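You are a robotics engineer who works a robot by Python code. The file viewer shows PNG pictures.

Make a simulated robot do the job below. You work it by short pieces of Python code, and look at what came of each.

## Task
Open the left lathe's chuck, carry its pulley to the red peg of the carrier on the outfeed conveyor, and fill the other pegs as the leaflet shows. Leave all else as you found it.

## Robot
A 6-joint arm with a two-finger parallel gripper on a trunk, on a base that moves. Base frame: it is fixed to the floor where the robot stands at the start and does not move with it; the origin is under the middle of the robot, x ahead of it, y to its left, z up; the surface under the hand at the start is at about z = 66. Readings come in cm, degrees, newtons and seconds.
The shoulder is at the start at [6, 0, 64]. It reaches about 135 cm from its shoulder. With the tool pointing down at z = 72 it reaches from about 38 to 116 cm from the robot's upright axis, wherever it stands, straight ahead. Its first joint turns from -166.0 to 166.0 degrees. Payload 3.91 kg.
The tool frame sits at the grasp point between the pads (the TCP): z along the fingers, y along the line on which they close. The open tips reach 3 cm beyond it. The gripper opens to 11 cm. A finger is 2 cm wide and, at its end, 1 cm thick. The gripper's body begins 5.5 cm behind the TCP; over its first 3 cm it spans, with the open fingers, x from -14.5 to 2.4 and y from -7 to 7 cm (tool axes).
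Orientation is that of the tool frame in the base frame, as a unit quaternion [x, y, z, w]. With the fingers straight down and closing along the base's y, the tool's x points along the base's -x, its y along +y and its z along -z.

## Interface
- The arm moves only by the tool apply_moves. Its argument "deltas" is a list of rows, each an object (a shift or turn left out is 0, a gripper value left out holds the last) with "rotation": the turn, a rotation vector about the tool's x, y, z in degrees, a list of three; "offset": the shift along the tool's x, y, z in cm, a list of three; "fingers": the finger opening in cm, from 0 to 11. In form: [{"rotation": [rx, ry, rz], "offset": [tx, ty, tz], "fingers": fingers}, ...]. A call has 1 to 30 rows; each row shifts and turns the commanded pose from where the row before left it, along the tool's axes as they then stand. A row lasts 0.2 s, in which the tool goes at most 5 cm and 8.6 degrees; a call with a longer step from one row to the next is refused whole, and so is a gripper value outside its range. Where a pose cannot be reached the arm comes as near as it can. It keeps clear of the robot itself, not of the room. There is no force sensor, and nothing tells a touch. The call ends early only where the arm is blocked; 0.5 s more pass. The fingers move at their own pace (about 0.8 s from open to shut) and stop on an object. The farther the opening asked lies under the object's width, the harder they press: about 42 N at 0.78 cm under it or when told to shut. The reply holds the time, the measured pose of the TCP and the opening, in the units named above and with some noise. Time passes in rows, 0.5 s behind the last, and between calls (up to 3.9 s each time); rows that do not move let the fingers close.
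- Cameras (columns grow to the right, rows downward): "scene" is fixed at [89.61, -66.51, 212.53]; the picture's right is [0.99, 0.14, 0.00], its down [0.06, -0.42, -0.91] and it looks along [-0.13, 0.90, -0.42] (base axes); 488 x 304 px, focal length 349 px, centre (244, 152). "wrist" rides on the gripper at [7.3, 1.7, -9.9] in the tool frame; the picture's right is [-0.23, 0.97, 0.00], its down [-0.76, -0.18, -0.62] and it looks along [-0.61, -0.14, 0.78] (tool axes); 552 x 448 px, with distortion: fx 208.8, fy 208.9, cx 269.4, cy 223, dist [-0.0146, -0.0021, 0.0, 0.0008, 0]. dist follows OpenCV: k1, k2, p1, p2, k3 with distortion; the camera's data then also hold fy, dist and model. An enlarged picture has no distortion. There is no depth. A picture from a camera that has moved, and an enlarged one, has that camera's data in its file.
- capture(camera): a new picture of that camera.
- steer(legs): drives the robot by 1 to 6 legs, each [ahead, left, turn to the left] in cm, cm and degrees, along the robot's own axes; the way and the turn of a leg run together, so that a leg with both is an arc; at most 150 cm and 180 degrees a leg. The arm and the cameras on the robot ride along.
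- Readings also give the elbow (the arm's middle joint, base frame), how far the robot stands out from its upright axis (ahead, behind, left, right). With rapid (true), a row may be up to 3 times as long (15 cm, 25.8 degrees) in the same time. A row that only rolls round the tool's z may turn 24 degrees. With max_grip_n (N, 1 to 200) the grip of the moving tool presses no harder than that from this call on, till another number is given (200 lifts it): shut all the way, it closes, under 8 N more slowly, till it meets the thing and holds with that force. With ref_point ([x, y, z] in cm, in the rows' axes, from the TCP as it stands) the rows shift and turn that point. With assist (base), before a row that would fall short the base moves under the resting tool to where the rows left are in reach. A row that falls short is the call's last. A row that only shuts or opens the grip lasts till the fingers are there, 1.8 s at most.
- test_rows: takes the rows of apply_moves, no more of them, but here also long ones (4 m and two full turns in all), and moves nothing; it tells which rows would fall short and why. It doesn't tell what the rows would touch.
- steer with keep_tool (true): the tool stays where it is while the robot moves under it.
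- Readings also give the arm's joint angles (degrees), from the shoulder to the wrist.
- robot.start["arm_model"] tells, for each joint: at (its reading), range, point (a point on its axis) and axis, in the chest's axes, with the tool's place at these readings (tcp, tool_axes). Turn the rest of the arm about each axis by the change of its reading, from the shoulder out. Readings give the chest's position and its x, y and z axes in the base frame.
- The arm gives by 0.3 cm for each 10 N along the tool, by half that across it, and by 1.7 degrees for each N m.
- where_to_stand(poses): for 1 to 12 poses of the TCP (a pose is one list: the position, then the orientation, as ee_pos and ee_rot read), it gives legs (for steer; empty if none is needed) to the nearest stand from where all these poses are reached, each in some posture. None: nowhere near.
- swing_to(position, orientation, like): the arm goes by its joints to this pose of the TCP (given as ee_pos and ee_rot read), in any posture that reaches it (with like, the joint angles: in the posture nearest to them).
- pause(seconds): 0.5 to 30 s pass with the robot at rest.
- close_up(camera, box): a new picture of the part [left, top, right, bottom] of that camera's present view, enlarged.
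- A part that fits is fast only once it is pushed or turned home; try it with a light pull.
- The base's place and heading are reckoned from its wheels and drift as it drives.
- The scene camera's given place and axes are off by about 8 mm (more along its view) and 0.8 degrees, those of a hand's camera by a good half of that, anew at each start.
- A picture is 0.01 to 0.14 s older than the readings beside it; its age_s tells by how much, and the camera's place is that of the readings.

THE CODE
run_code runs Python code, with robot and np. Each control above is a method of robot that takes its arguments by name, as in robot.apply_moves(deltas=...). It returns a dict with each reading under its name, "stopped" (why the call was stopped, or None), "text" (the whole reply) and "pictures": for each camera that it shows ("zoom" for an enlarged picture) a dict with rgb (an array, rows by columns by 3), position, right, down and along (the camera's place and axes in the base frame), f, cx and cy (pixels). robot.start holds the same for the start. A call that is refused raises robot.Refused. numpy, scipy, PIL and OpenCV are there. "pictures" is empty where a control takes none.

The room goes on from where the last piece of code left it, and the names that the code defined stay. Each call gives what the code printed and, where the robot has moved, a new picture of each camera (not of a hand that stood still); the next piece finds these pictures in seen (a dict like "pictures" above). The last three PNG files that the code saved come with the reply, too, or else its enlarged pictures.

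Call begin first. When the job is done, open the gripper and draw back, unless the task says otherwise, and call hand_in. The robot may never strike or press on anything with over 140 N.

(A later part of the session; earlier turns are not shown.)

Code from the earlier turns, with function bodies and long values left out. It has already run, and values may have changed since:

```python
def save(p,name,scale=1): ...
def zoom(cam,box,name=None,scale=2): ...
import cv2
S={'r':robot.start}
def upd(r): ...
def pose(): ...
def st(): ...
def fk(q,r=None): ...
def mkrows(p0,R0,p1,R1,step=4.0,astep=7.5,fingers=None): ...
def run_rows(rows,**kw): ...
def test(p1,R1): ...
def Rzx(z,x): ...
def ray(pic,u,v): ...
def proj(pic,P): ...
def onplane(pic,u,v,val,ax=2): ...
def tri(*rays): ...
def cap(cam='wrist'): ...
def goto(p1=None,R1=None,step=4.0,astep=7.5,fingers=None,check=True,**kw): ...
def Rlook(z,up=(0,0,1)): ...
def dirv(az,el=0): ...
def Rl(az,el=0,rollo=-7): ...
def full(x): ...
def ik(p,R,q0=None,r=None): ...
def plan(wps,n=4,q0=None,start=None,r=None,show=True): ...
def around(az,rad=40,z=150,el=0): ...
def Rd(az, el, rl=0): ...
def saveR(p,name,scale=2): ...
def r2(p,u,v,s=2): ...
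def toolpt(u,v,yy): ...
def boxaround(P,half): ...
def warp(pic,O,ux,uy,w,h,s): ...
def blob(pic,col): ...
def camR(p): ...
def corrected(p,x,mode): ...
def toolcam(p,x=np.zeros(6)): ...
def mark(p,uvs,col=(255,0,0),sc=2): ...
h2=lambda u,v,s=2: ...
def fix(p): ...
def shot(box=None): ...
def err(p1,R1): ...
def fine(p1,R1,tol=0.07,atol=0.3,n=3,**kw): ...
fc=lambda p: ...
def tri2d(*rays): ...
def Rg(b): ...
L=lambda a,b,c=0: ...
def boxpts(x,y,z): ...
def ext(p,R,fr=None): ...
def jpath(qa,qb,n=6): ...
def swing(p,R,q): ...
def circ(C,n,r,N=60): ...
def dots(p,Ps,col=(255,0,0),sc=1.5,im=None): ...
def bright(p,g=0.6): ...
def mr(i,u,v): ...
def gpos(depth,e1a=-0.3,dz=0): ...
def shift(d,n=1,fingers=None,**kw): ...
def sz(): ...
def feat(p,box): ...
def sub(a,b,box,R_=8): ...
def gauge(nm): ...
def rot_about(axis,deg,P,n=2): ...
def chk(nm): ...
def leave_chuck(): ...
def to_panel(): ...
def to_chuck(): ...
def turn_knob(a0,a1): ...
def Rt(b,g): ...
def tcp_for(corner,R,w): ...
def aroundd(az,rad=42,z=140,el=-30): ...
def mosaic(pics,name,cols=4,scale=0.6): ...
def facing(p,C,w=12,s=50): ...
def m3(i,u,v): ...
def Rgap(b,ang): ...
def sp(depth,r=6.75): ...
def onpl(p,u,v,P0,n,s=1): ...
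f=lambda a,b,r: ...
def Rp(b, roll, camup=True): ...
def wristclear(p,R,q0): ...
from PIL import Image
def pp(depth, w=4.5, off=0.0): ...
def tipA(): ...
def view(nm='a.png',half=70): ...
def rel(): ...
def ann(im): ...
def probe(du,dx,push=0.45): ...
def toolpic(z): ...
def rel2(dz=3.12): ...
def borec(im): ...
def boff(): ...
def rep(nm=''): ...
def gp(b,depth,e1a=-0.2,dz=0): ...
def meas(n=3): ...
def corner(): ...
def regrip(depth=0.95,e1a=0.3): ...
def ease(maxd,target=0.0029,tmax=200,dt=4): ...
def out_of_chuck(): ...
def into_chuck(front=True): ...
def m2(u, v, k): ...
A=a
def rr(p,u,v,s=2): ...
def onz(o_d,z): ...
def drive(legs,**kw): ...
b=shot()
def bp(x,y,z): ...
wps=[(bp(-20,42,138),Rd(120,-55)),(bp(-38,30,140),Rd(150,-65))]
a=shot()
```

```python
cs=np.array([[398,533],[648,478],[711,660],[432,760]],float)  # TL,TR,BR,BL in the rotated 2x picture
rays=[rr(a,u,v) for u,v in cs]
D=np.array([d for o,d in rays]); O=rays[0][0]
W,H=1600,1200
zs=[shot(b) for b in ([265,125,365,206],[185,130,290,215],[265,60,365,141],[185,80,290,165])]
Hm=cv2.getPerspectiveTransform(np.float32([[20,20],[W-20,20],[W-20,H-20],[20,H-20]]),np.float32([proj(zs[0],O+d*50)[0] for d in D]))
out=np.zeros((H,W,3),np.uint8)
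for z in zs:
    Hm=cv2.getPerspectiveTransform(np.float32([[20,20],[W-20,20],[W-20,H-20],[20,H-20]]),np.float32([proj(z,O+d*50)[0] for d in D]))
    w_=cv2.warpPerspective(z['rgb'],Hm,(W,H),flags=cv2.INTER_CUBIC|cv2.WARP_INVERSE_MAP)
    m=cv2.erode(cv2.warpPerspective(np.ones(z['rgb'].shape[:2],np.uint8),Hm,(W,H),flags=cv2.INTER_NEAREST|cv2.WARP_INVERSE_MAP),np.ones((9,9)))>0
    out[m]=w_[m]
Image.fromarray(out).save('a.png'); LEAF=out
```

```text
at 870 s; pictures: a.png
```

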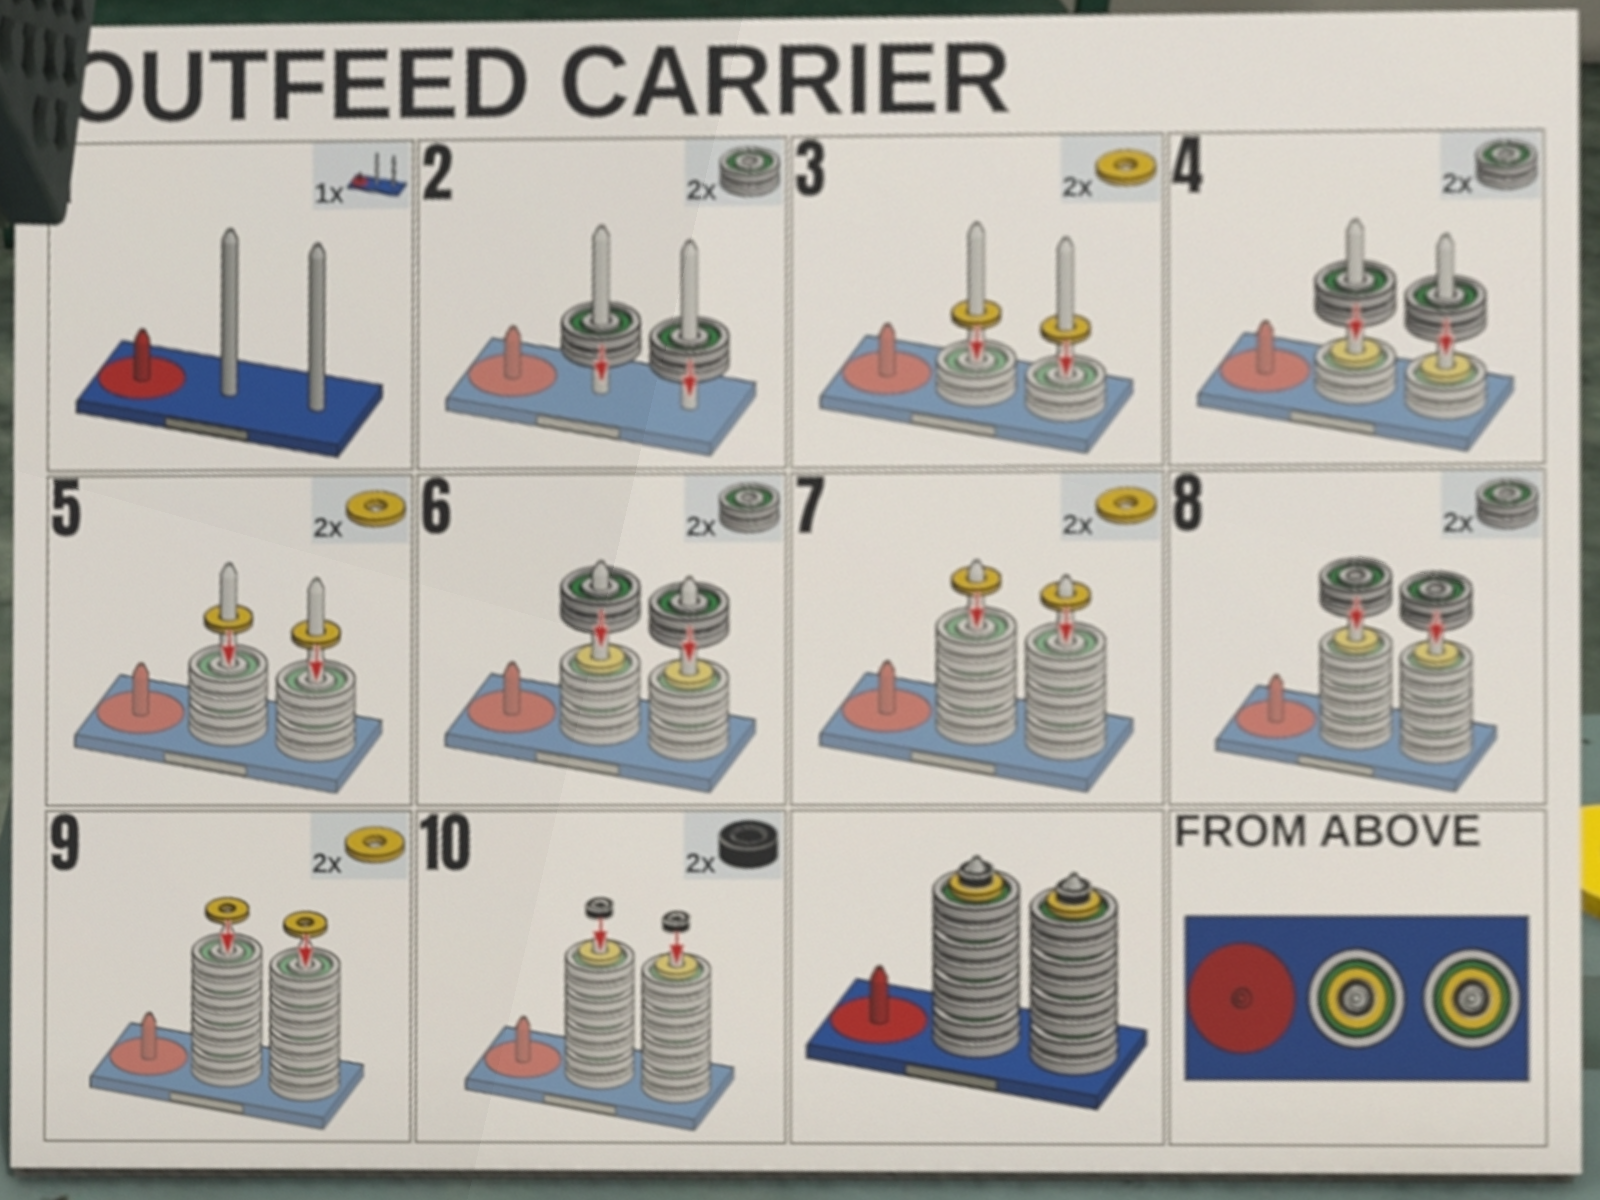

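```python
wps=[(bp(-30,38,140),Rd(135,-50)),(bp(0,45,140),Rd(90,-45)),(bp(32,32,140),Rd(45,-40)),(bp(45,0,140),Rd(0,-35)),(bp(42,-15,145),Rd(-35,-35))]
plan(wps,n=1)
ps=[]
for w in wps:
    goto(*w); ps.append(shot())
st(); mosaic([bright(p,0.8)['rgb'][::-1,::-1][150:] for p in ps[1:]],'a.png',2,1.4)
```

```text
[-133.  -10.   68.    2.   81.   -2.] err 0.0 elbow [ 18. 208. 123.] wrist [-12. 241. 156.]
-
[-100.  -18.   76.   -7.   77.    9.] err 0.0 elbow [ 17. 199. 122.] wrist [  9. 243. 154.]
-
[-53. -23.  81.  -6.  72.   6.] err 0.0 elbow [  3. 198. 120.] wrist [ 30. 233. 153.]
-
[  2. -26.  85.   2.  66.  -2.] err 0.0 elbow [ -7. 214. 119.] wrist [ 37. 212. 152.]
-
[ 15. -22.  76. -16.  74.  16.] err 0.0 elbow [ -3. 218. 121.] wrist [ 37. 206. 157.]
-
t 881.1 pos [50.67, 196.64, 145.08] rot [0.264, 0.848, -0.141, 0.437] w 10.99 
 q [15.1, -22.2, 0.0, 75.7, -16.5, 74.1, 15.8] base [8.6, 212.13, -0.6] elbow [-2.85, 216.92, 120.64] out [48.3, 30.5, 30.5, 30.5] stopped None
at 881 s; pictures: scene, wrist, a.png
```

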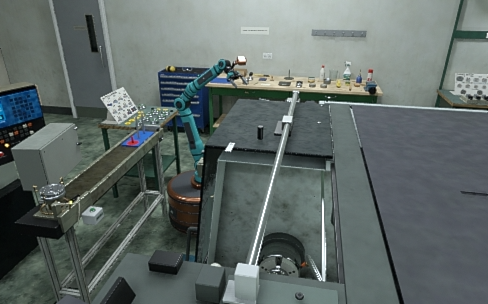

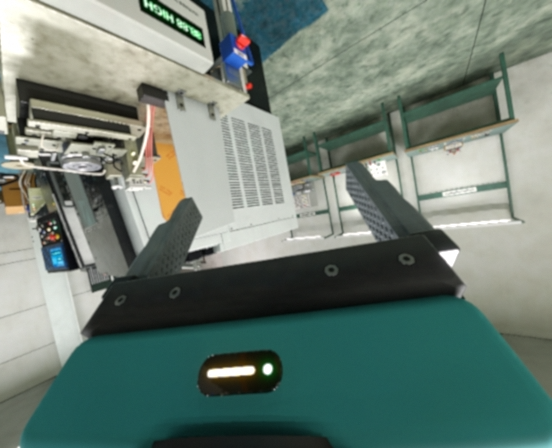

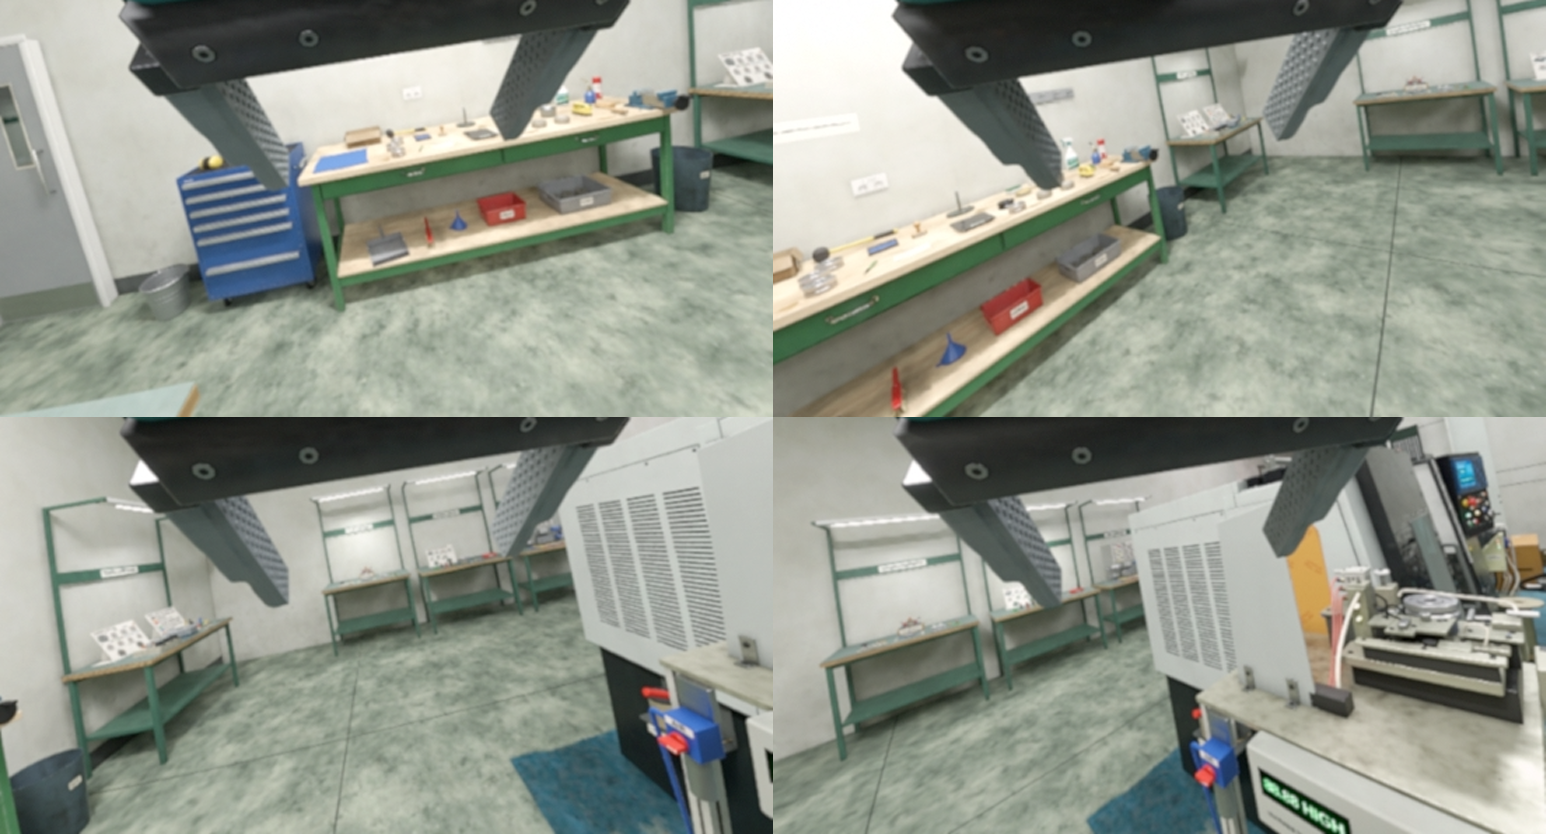

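```python
z=shot([195,20,295,101]); saveR(bright(z,0.8),'a.png',1.8)
goto(bp(48,0,135),Rd(-25,-60)); a=shot(); saveR(bright(a,0.8),'b.png',2)
```

```text
at 883 s; pictures: scene, wrist, a.png, b.png
```

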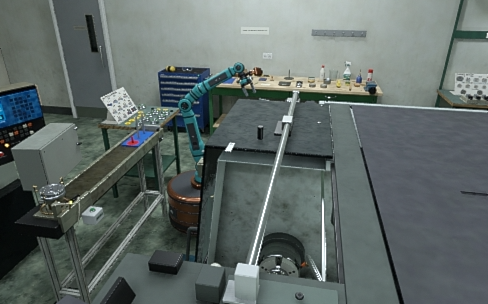

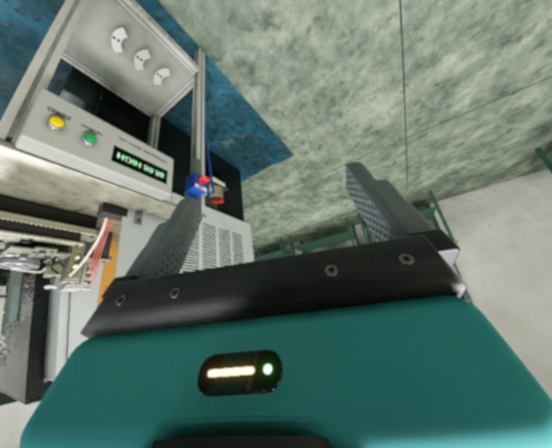

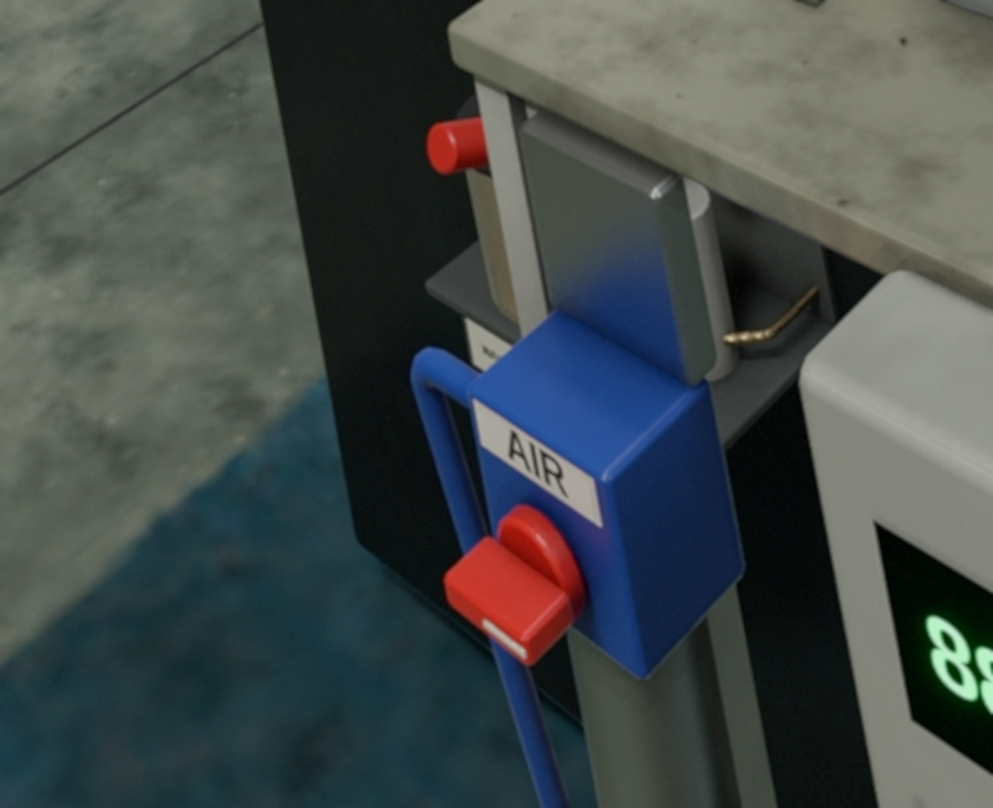

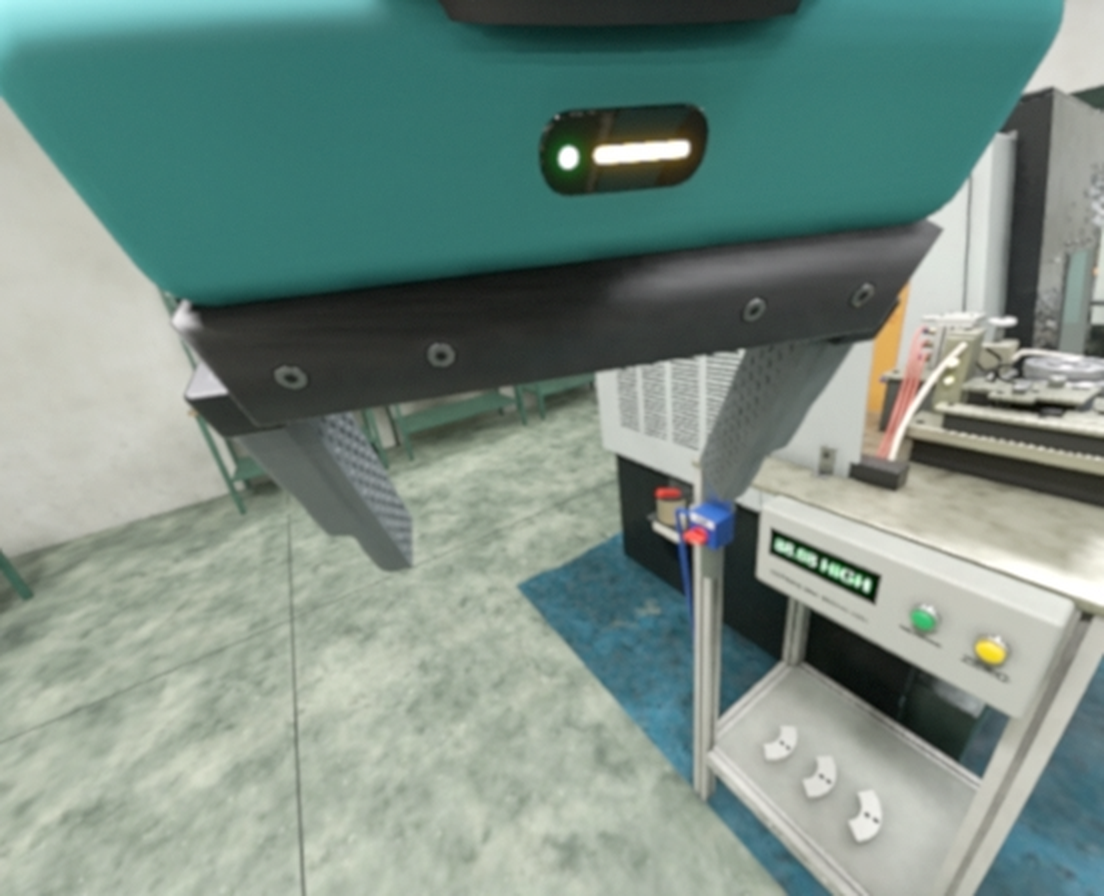

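```python
goto(bp(42,-15,145),Rd(-35,-35))
drive([[10,25,0],[120,5,0]])
goto(bp(22,-40,140),Rd(-75,-40)); a=shot(); saveR(bright(a,0.8),'a.png',2); st()
```

```text
[139.5, 240.2, -1.6] None 892.1
t 894.3 pos [160.27, 199.71, 139.91] rot [0.552, 0.72, -0.254, 0.334] w 10.99 
 q [65.3, -21.4, 0.0, 80.2, -6.3, 71.8, 7.4] base [139.48, 240.19, -1.6] elbow [138.77, 255.48, 120.87] out [30.5, 30.5, 30.5, 44.2] stopped None
at 894 s; pictures: scene, wrist, a.png
```

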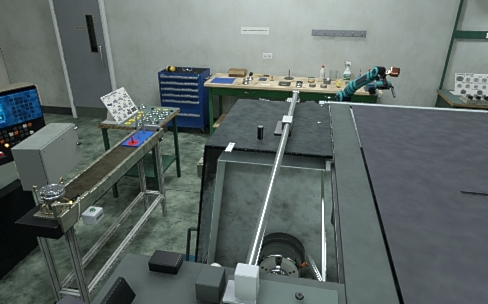

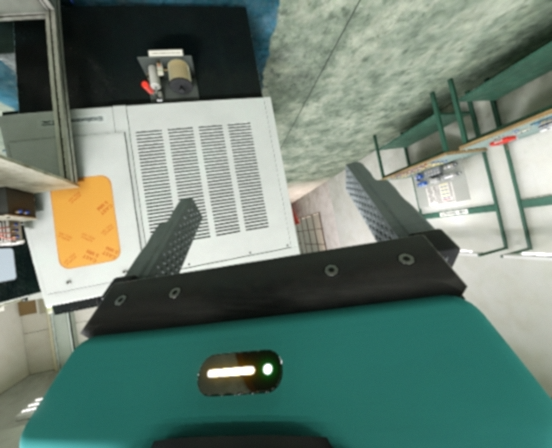

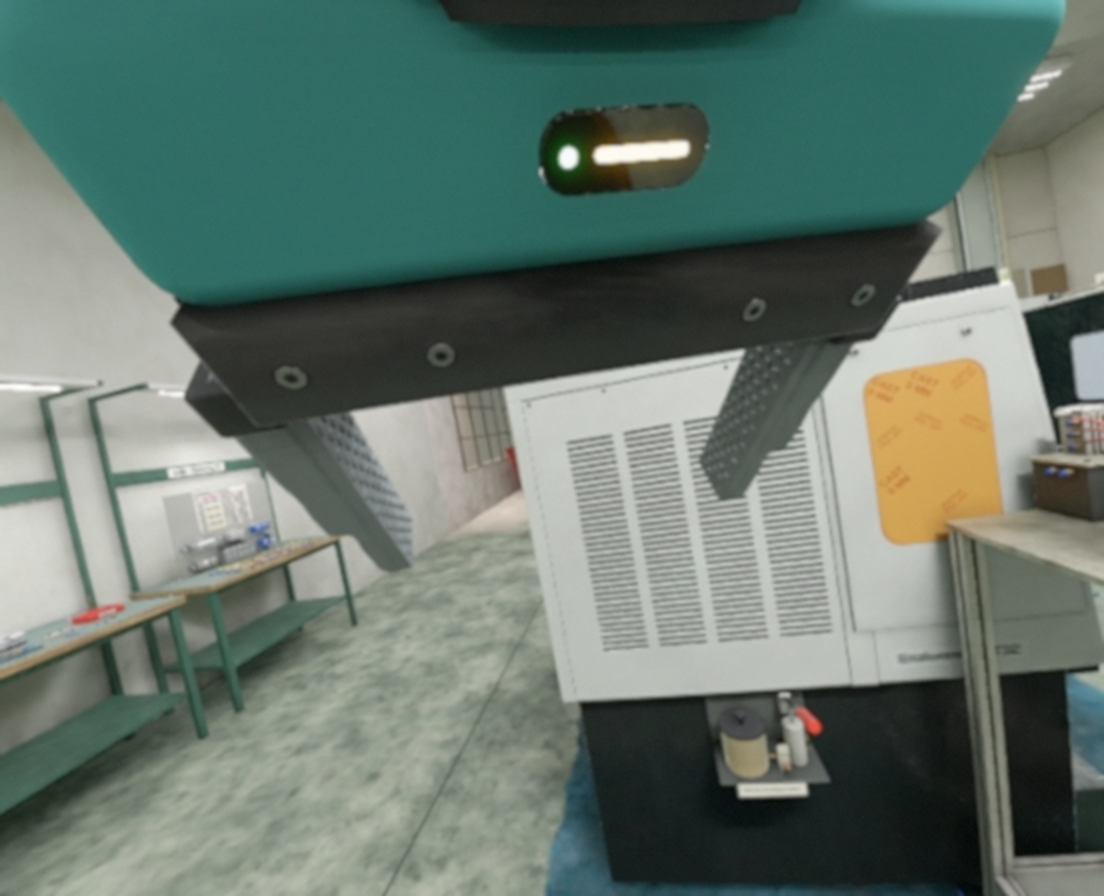

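```python
z=shot([130,40,210,105]); saveR(bright(z,0.7),'a.png',1.6)
print(onz(rr(a,612,882),0))
drive([[130,0,0]])
goto(bp(-2,-45,140),Rd(-110,-35)); a=shot(); saveR(bright(a,0.8),'b.png',2); st()
```

```text
[182.43  94.03   0.  ]
[267.87, 235.92, -1.9] None 900.9
t 902.8 pos [264.34, 191.03, 140.09] rot [0.728, 0.507, -0.378, 0.265] w 10.99 
 q [96.5, -20.3, 0.0, 81.1, -10.4, 65.1, 11.4] base [267.86, 235.92, -1.9] elbow [276.99, 251.7, 121.13] out [30.5, 30.5, 30.5, 50.0] stopped None
at 903 s; pictures: scene, wrist, a.png, b.png
```

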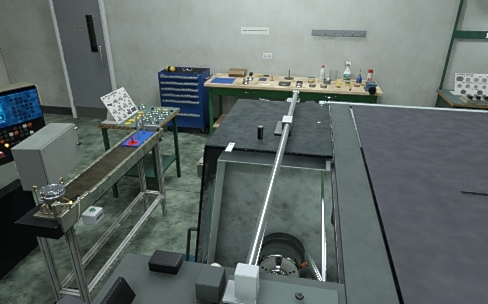

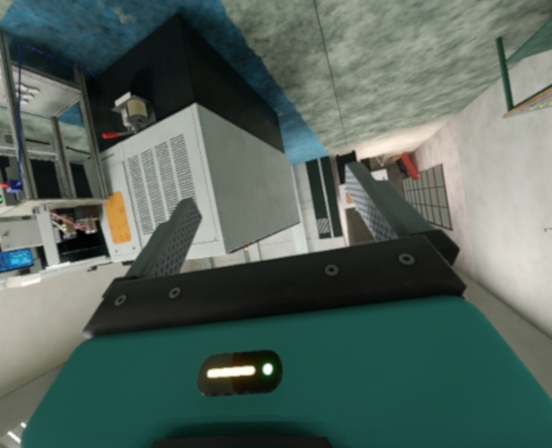

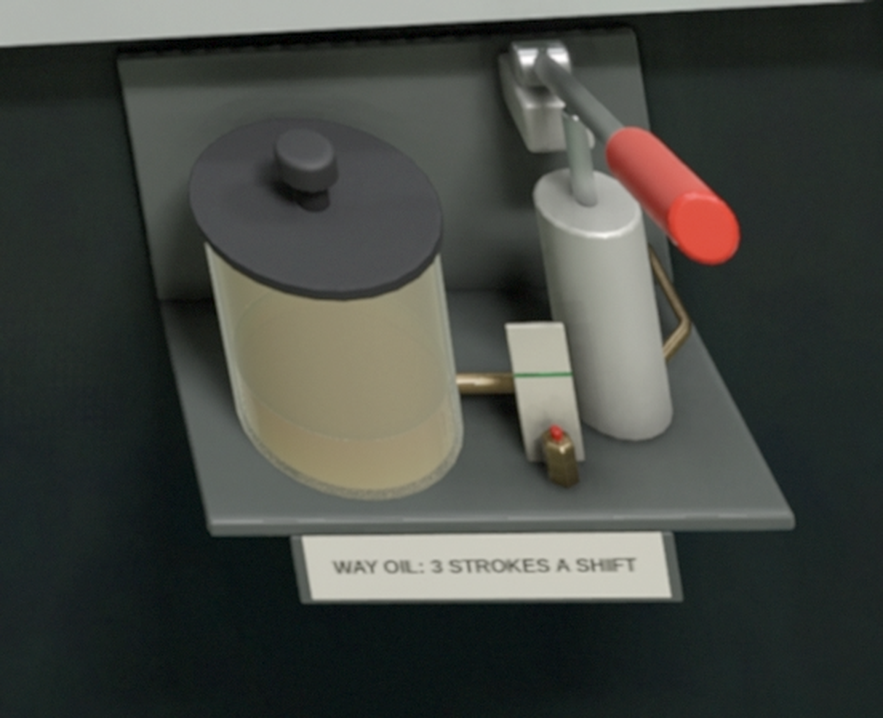

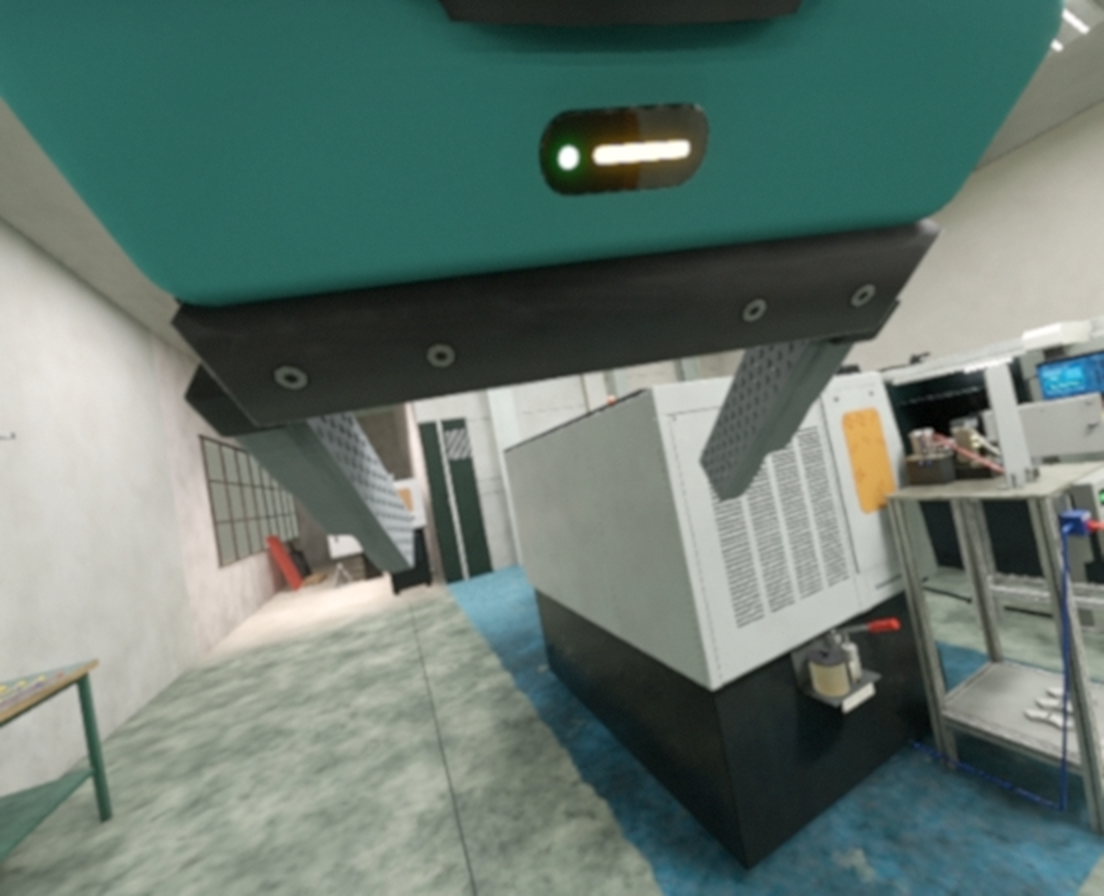

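```python
drive([[0,-130,0],[0,-120,0]])
a=shot(); saveR(bright(a,0.8),'a.png',1.6); st()
```

```text
[259.08, -11.72, -3.0] None 914.8
t 914.8 pos [254.63, -56.53, 140.19] rot [0.731, 0.502, -0.379, 0.262] w 10.99 
 q [96.4, -20.3, 0.0, 81.1, -10.7, 65.2, 11.6] base [259.08, -11.72, -3.0] elbow [267.55, 3.93, 121.1] out [30.5, 30.5, 30.5, 50.1] stopped None
at 915 s; pictures: scene, wrist, a.png
```

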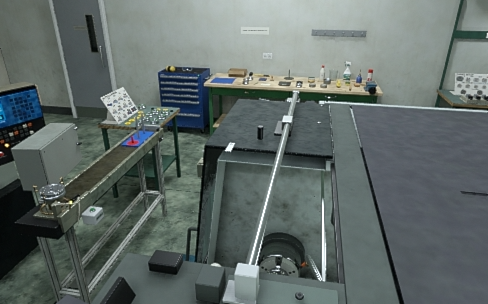

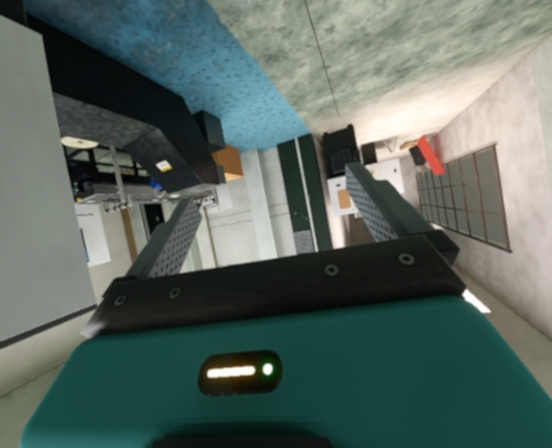

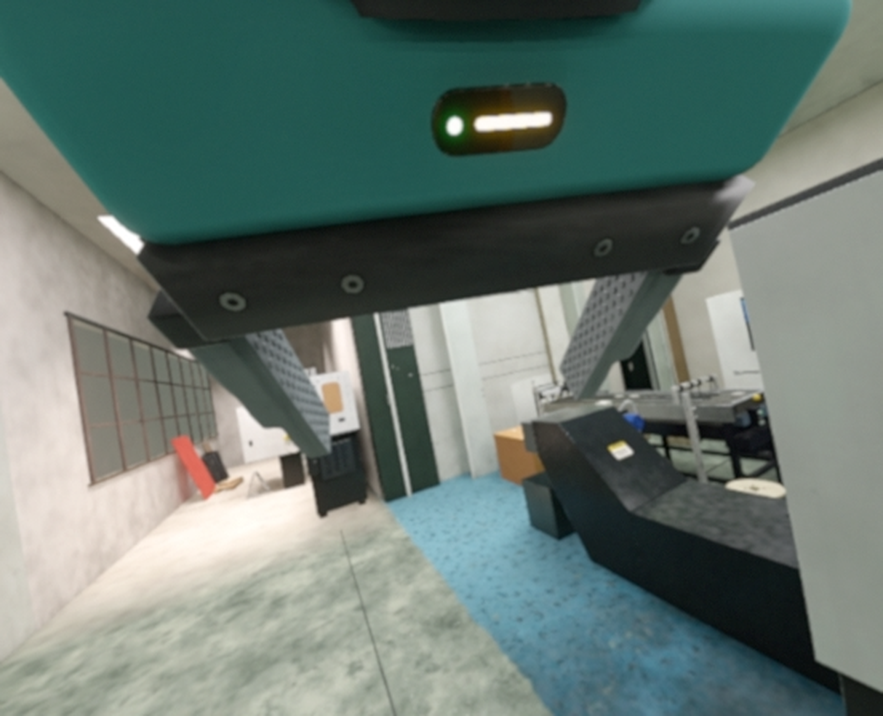

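```python
drive([[-15,-140,0]])
drive([[0,0,-95]])
a=shot(); saveR(bright(a,0.7),'a.png',2); st()
```

```text
[238.68, -150.8, -2.7] None 922.0
[238.61, -151.11, -97.9] None 926.3
t 926.3 pos [194.3, -142.4, 140.1] rot [0.864, -0.201, -0.451, -0.103] w 10.99 
 q [96.4, -20.3, 0.0, 81.1, -10.6, 65.2, 11.6] base [238.61, -151.11, -97.9] elbow [253.06, -161.08, 121.11] out [30.5, 30.5, 30.5, 50.0] stopped None
at 926 s; pictures: scene, wrist, a.png
```

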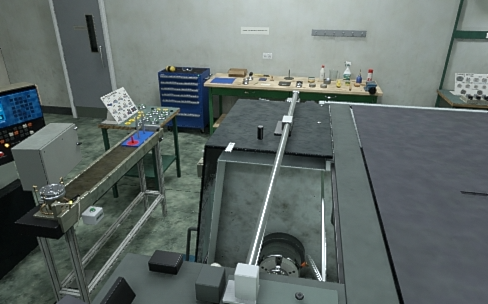

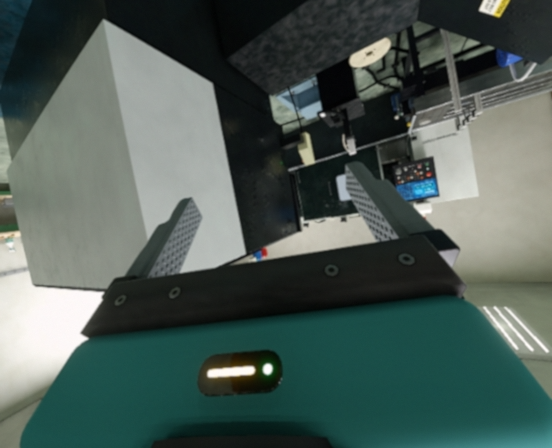

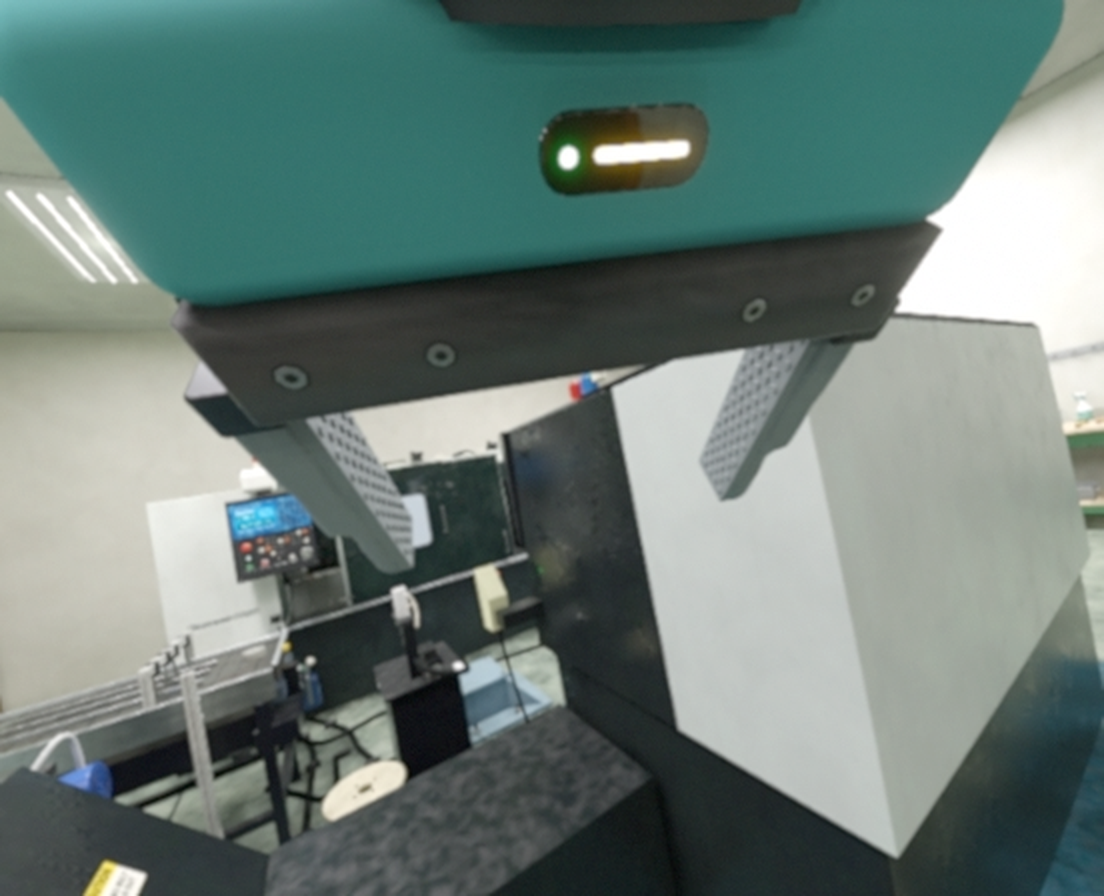

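```python
z=shot([235,232,285,273]); saveR(bright(z,0.7),'a.png',1.6)
z=shot([290,110,490,272]); saveR(bright(z,0.6),'b.png',2)
```

```text
at 926 s; pictures: a.png, b.png
```

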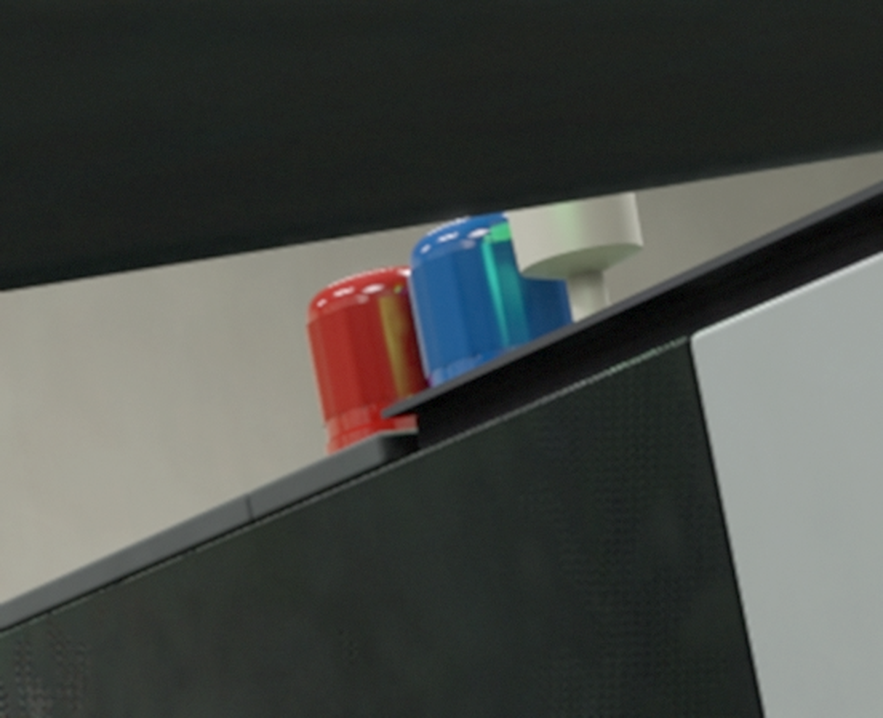

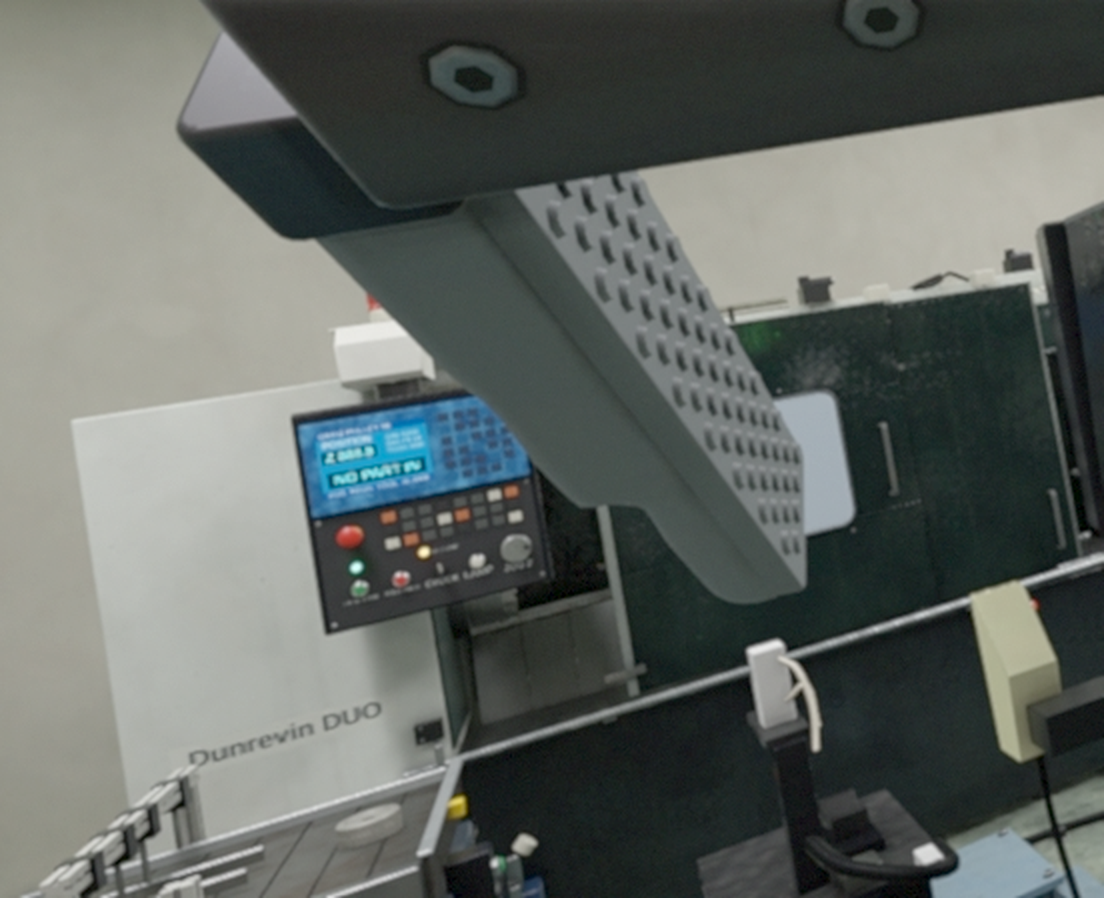

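```python
def drive_to(x,y,h=None,maxleg=140):
    bx,by,bh=S['r']['robot x, y, heading']; c,s=np.cos(np.radians(bh)),np.sin(np.radians(bh))
    dx,dy=x-bx,y-by; a_,l_=c*dx+s*dy,-s*dx+c*dy; n=int(np.ceil(np.hypot(a_,l_)/maxleg))
    legs=[[a_/n,l_/n,0]]*n if np.hypot(a_,l_)>0.3 else []
    if h is not None and abs(h-bh)>0.3: legs=legs+[[0,0,h-bh]]
    if legs: return drive(legs)
drive([[0,0,97.9]])
drive_to(259,-12); drive_to(268,236,0)
a=shot(); saveR(bright(a,0.8),'a.png',1.5)
drive_to(139.5,240,0)
goto(bp(42,-15,145),Rd(-35,-35)); goto(bp(45,0,140),Rd(0,-35)); goto(bp(32,32,140),Rd(45,-40)); goto(bp(0,45,140),Rd(90,-45))
drive_to(25,240,0); st()
```

```text
[238.78, -151.09, -0.4] None 930.8
[257.95, -13.47, -0.3] None 938.2
[271.29, 241.16, -1.2] None 950.6
[141.57, 238.64, 0.7] None 957.5
[23.5, 239.74, -0.4] None 973.4
t 973.4 pos [23.84, 285.73, 140.39] rot [-0.646, 0.66, 0.269, 0.273] w 10.99 
 q [-101.7, -16.4, 0.0, 74.6, -8.8, 77.3, 10.7] base [23.5, 239.74, -0.4] elbow [32.2, 228.01, 121.93] out [30.5, 30.5, 51.6, 30.5] stopped None
at 973 s; pictures: scene, wrist, a.png
```

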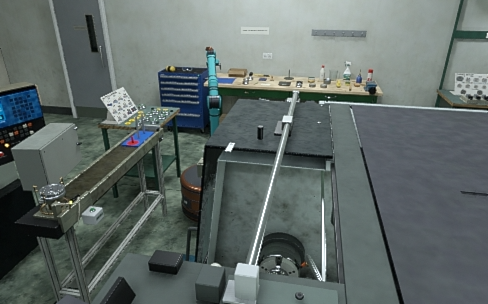

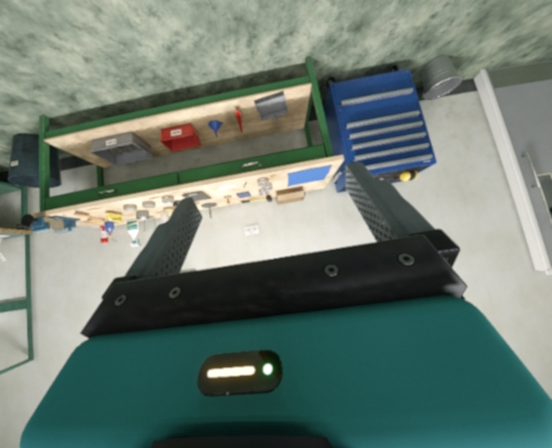

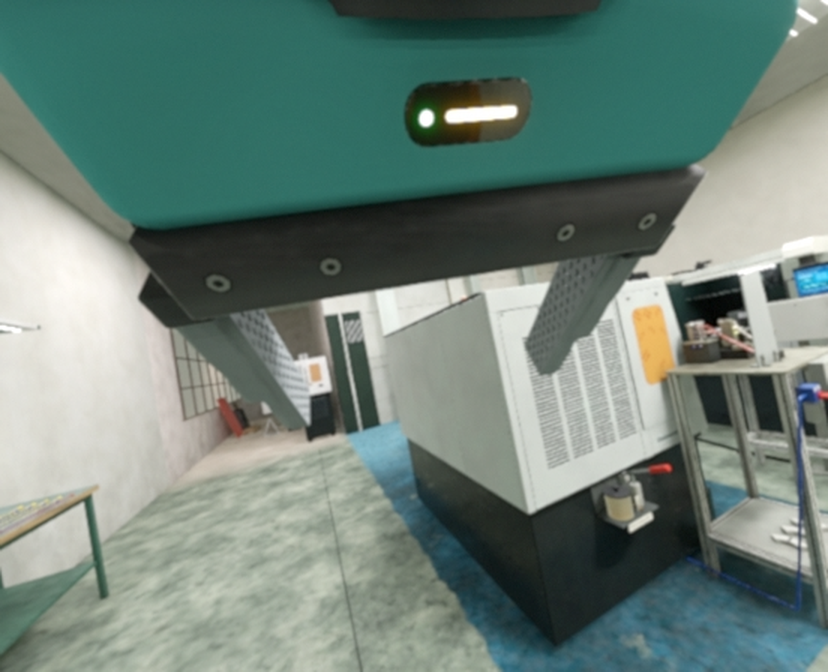

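```python
for w in [(bp(32,32,140),Rd(45,-40)),(bp(45,0,140),Rd(0,-40)),(bp(32,-32,140),Rd(-45,-45)),(bp(-3,-45,140),Rd(-92,-55))]: goto(*w)
st(); N=shot(); saveR(bright(N,0.8),'a.png',2)
def ortho(p,c,w,h,s,z=0):
    im,uv=warp(p,np.array([c[0],c[1],z],float),np.array([1.,0,0]),np.array([0,-1.,0]),w,h,s); return im
oa=ortho(A,(5,150),160,200,4); on=ortho(N,(5,150),160,200,4)
Image.fromarray(np.hstack([oa,on])).save('b.png')
```

```text
t 984.0 pos [19.96, 194.88, 140.04] rot [0.687, 0.661, -0.216, 0.21] w 10.99 
 q [105.6, -12.7, 0.0, 69.3, 8.3, 89.1, -11.6] base [23.51, 239.73, -0.3] elbow [32.22, 248.26, 122.82] out [30.5, 30.5, 30.5, 53.7] stopped None
at 984 s; pictures: scene, wrist, a.png, b.png
```

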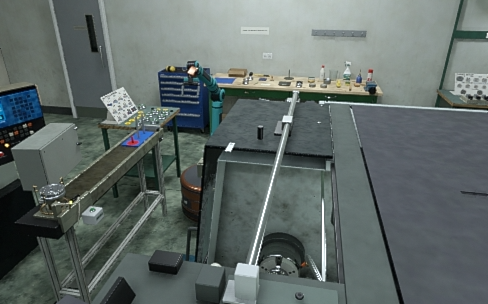

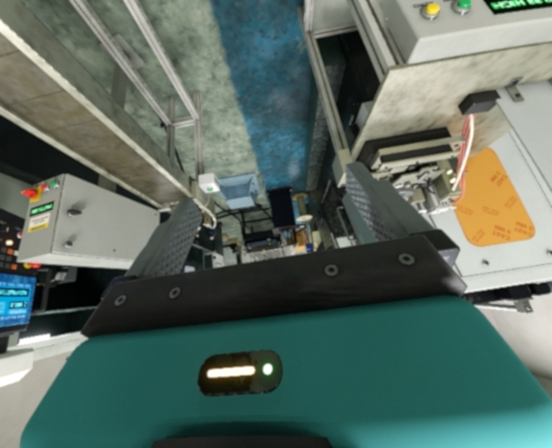

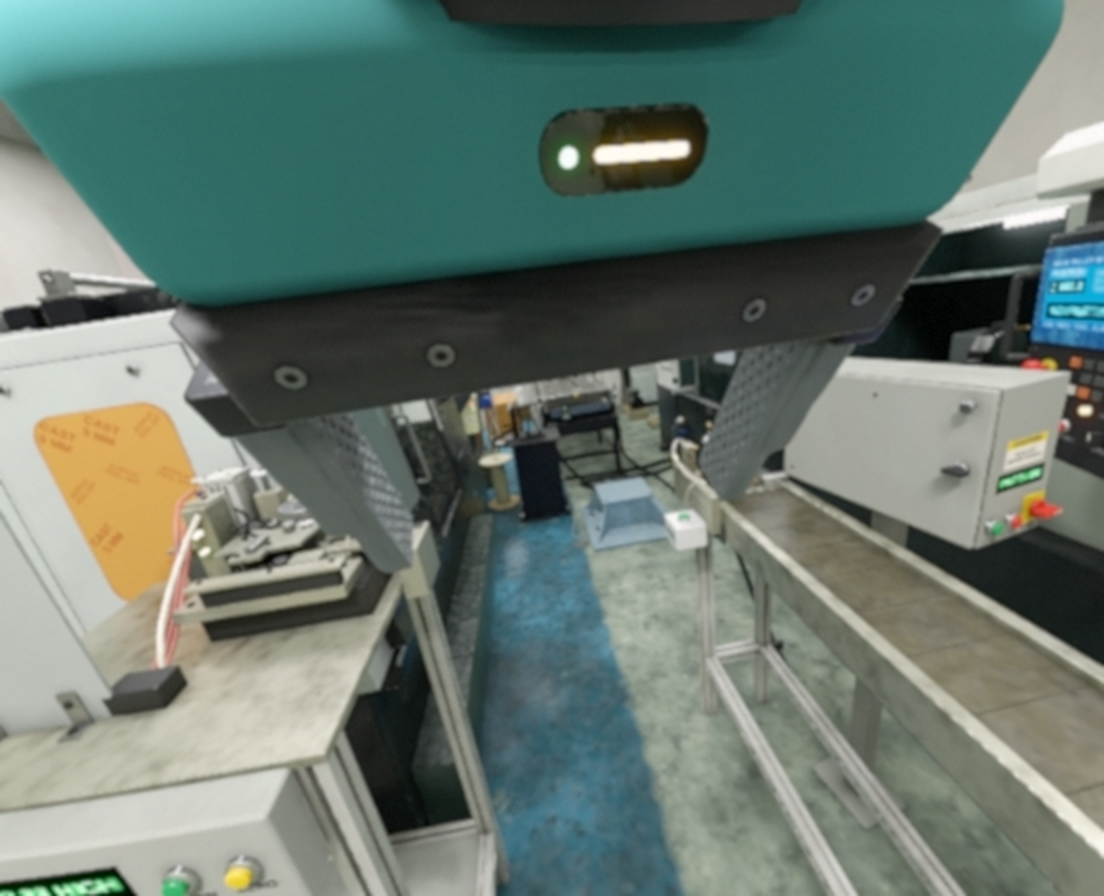

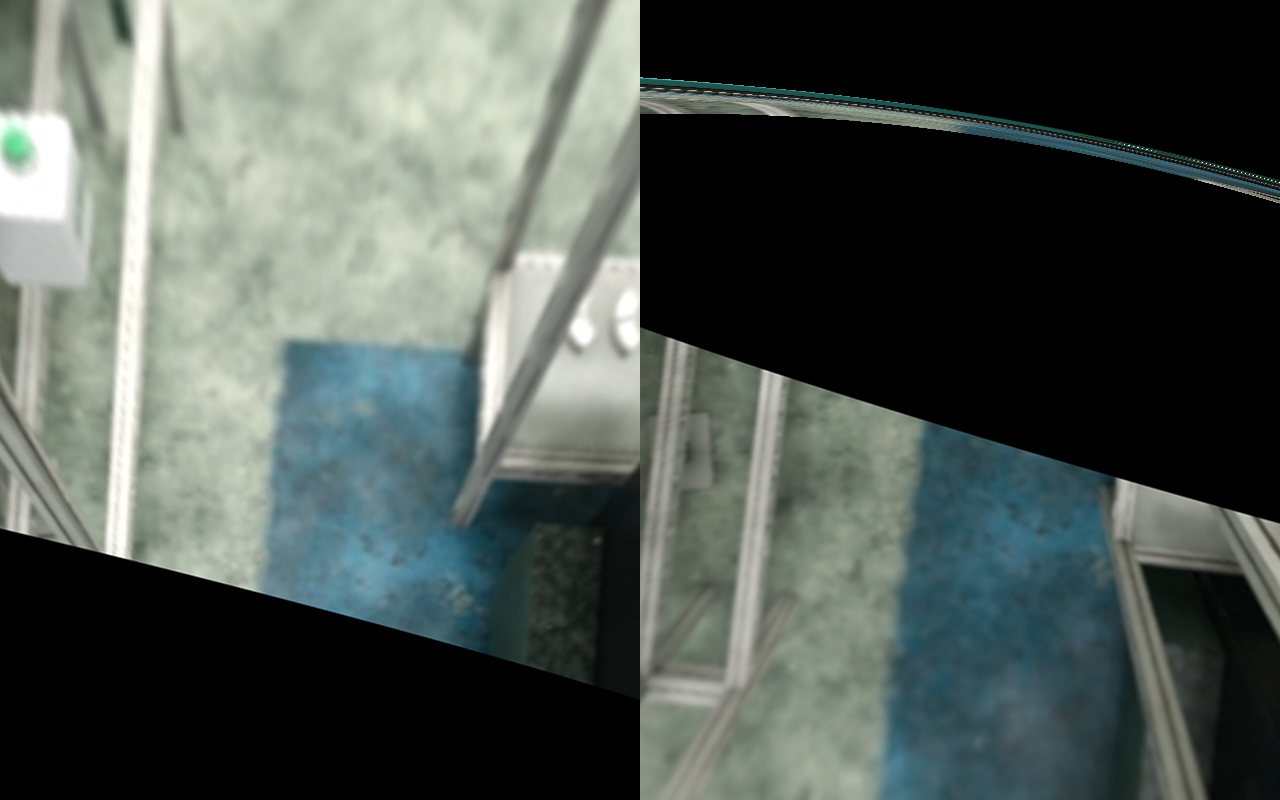

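```python
goto(bp(-25,-40,135),Rd(-125,-48)); N2=shot(); saveR(bright(N2,0.8),'a.png',2)
```

```text
at 986 s; pictures: scene, wrist, a.png
```

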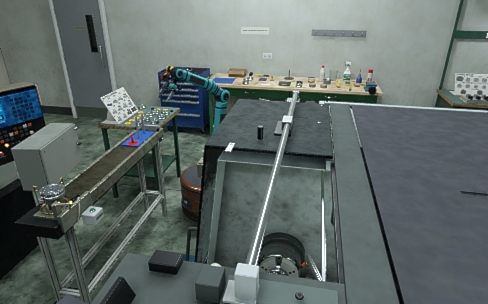

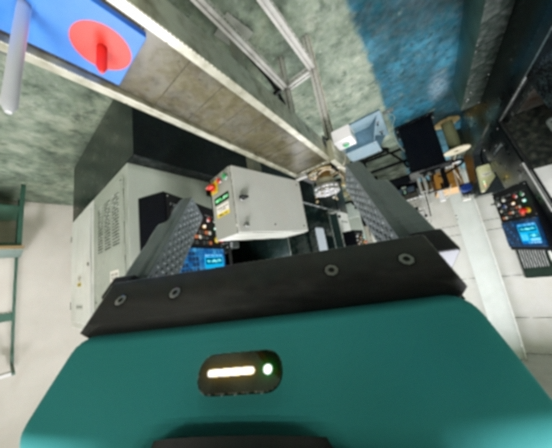

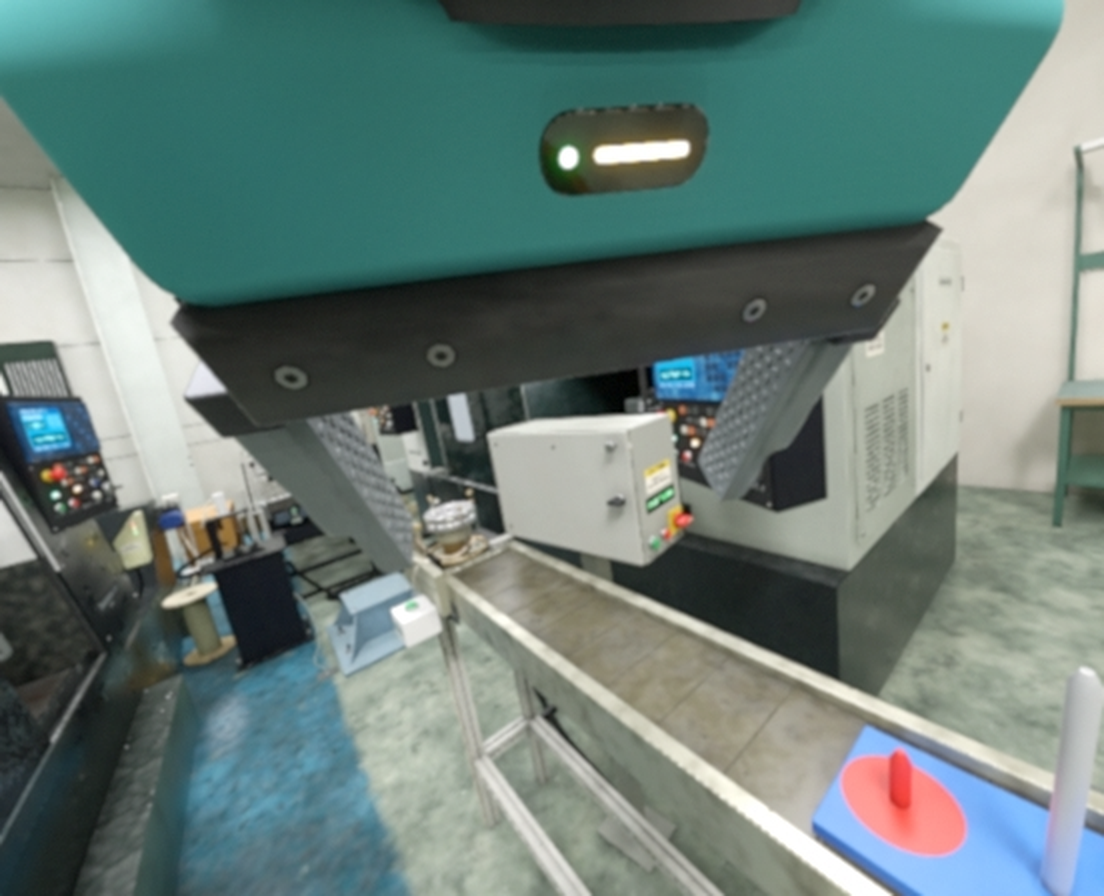

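```python
z=shot([185,160,260,221]); saveR(bright(z,0.8),'a.png',2)
```

```text
at 986 s; pictures: a.png
```

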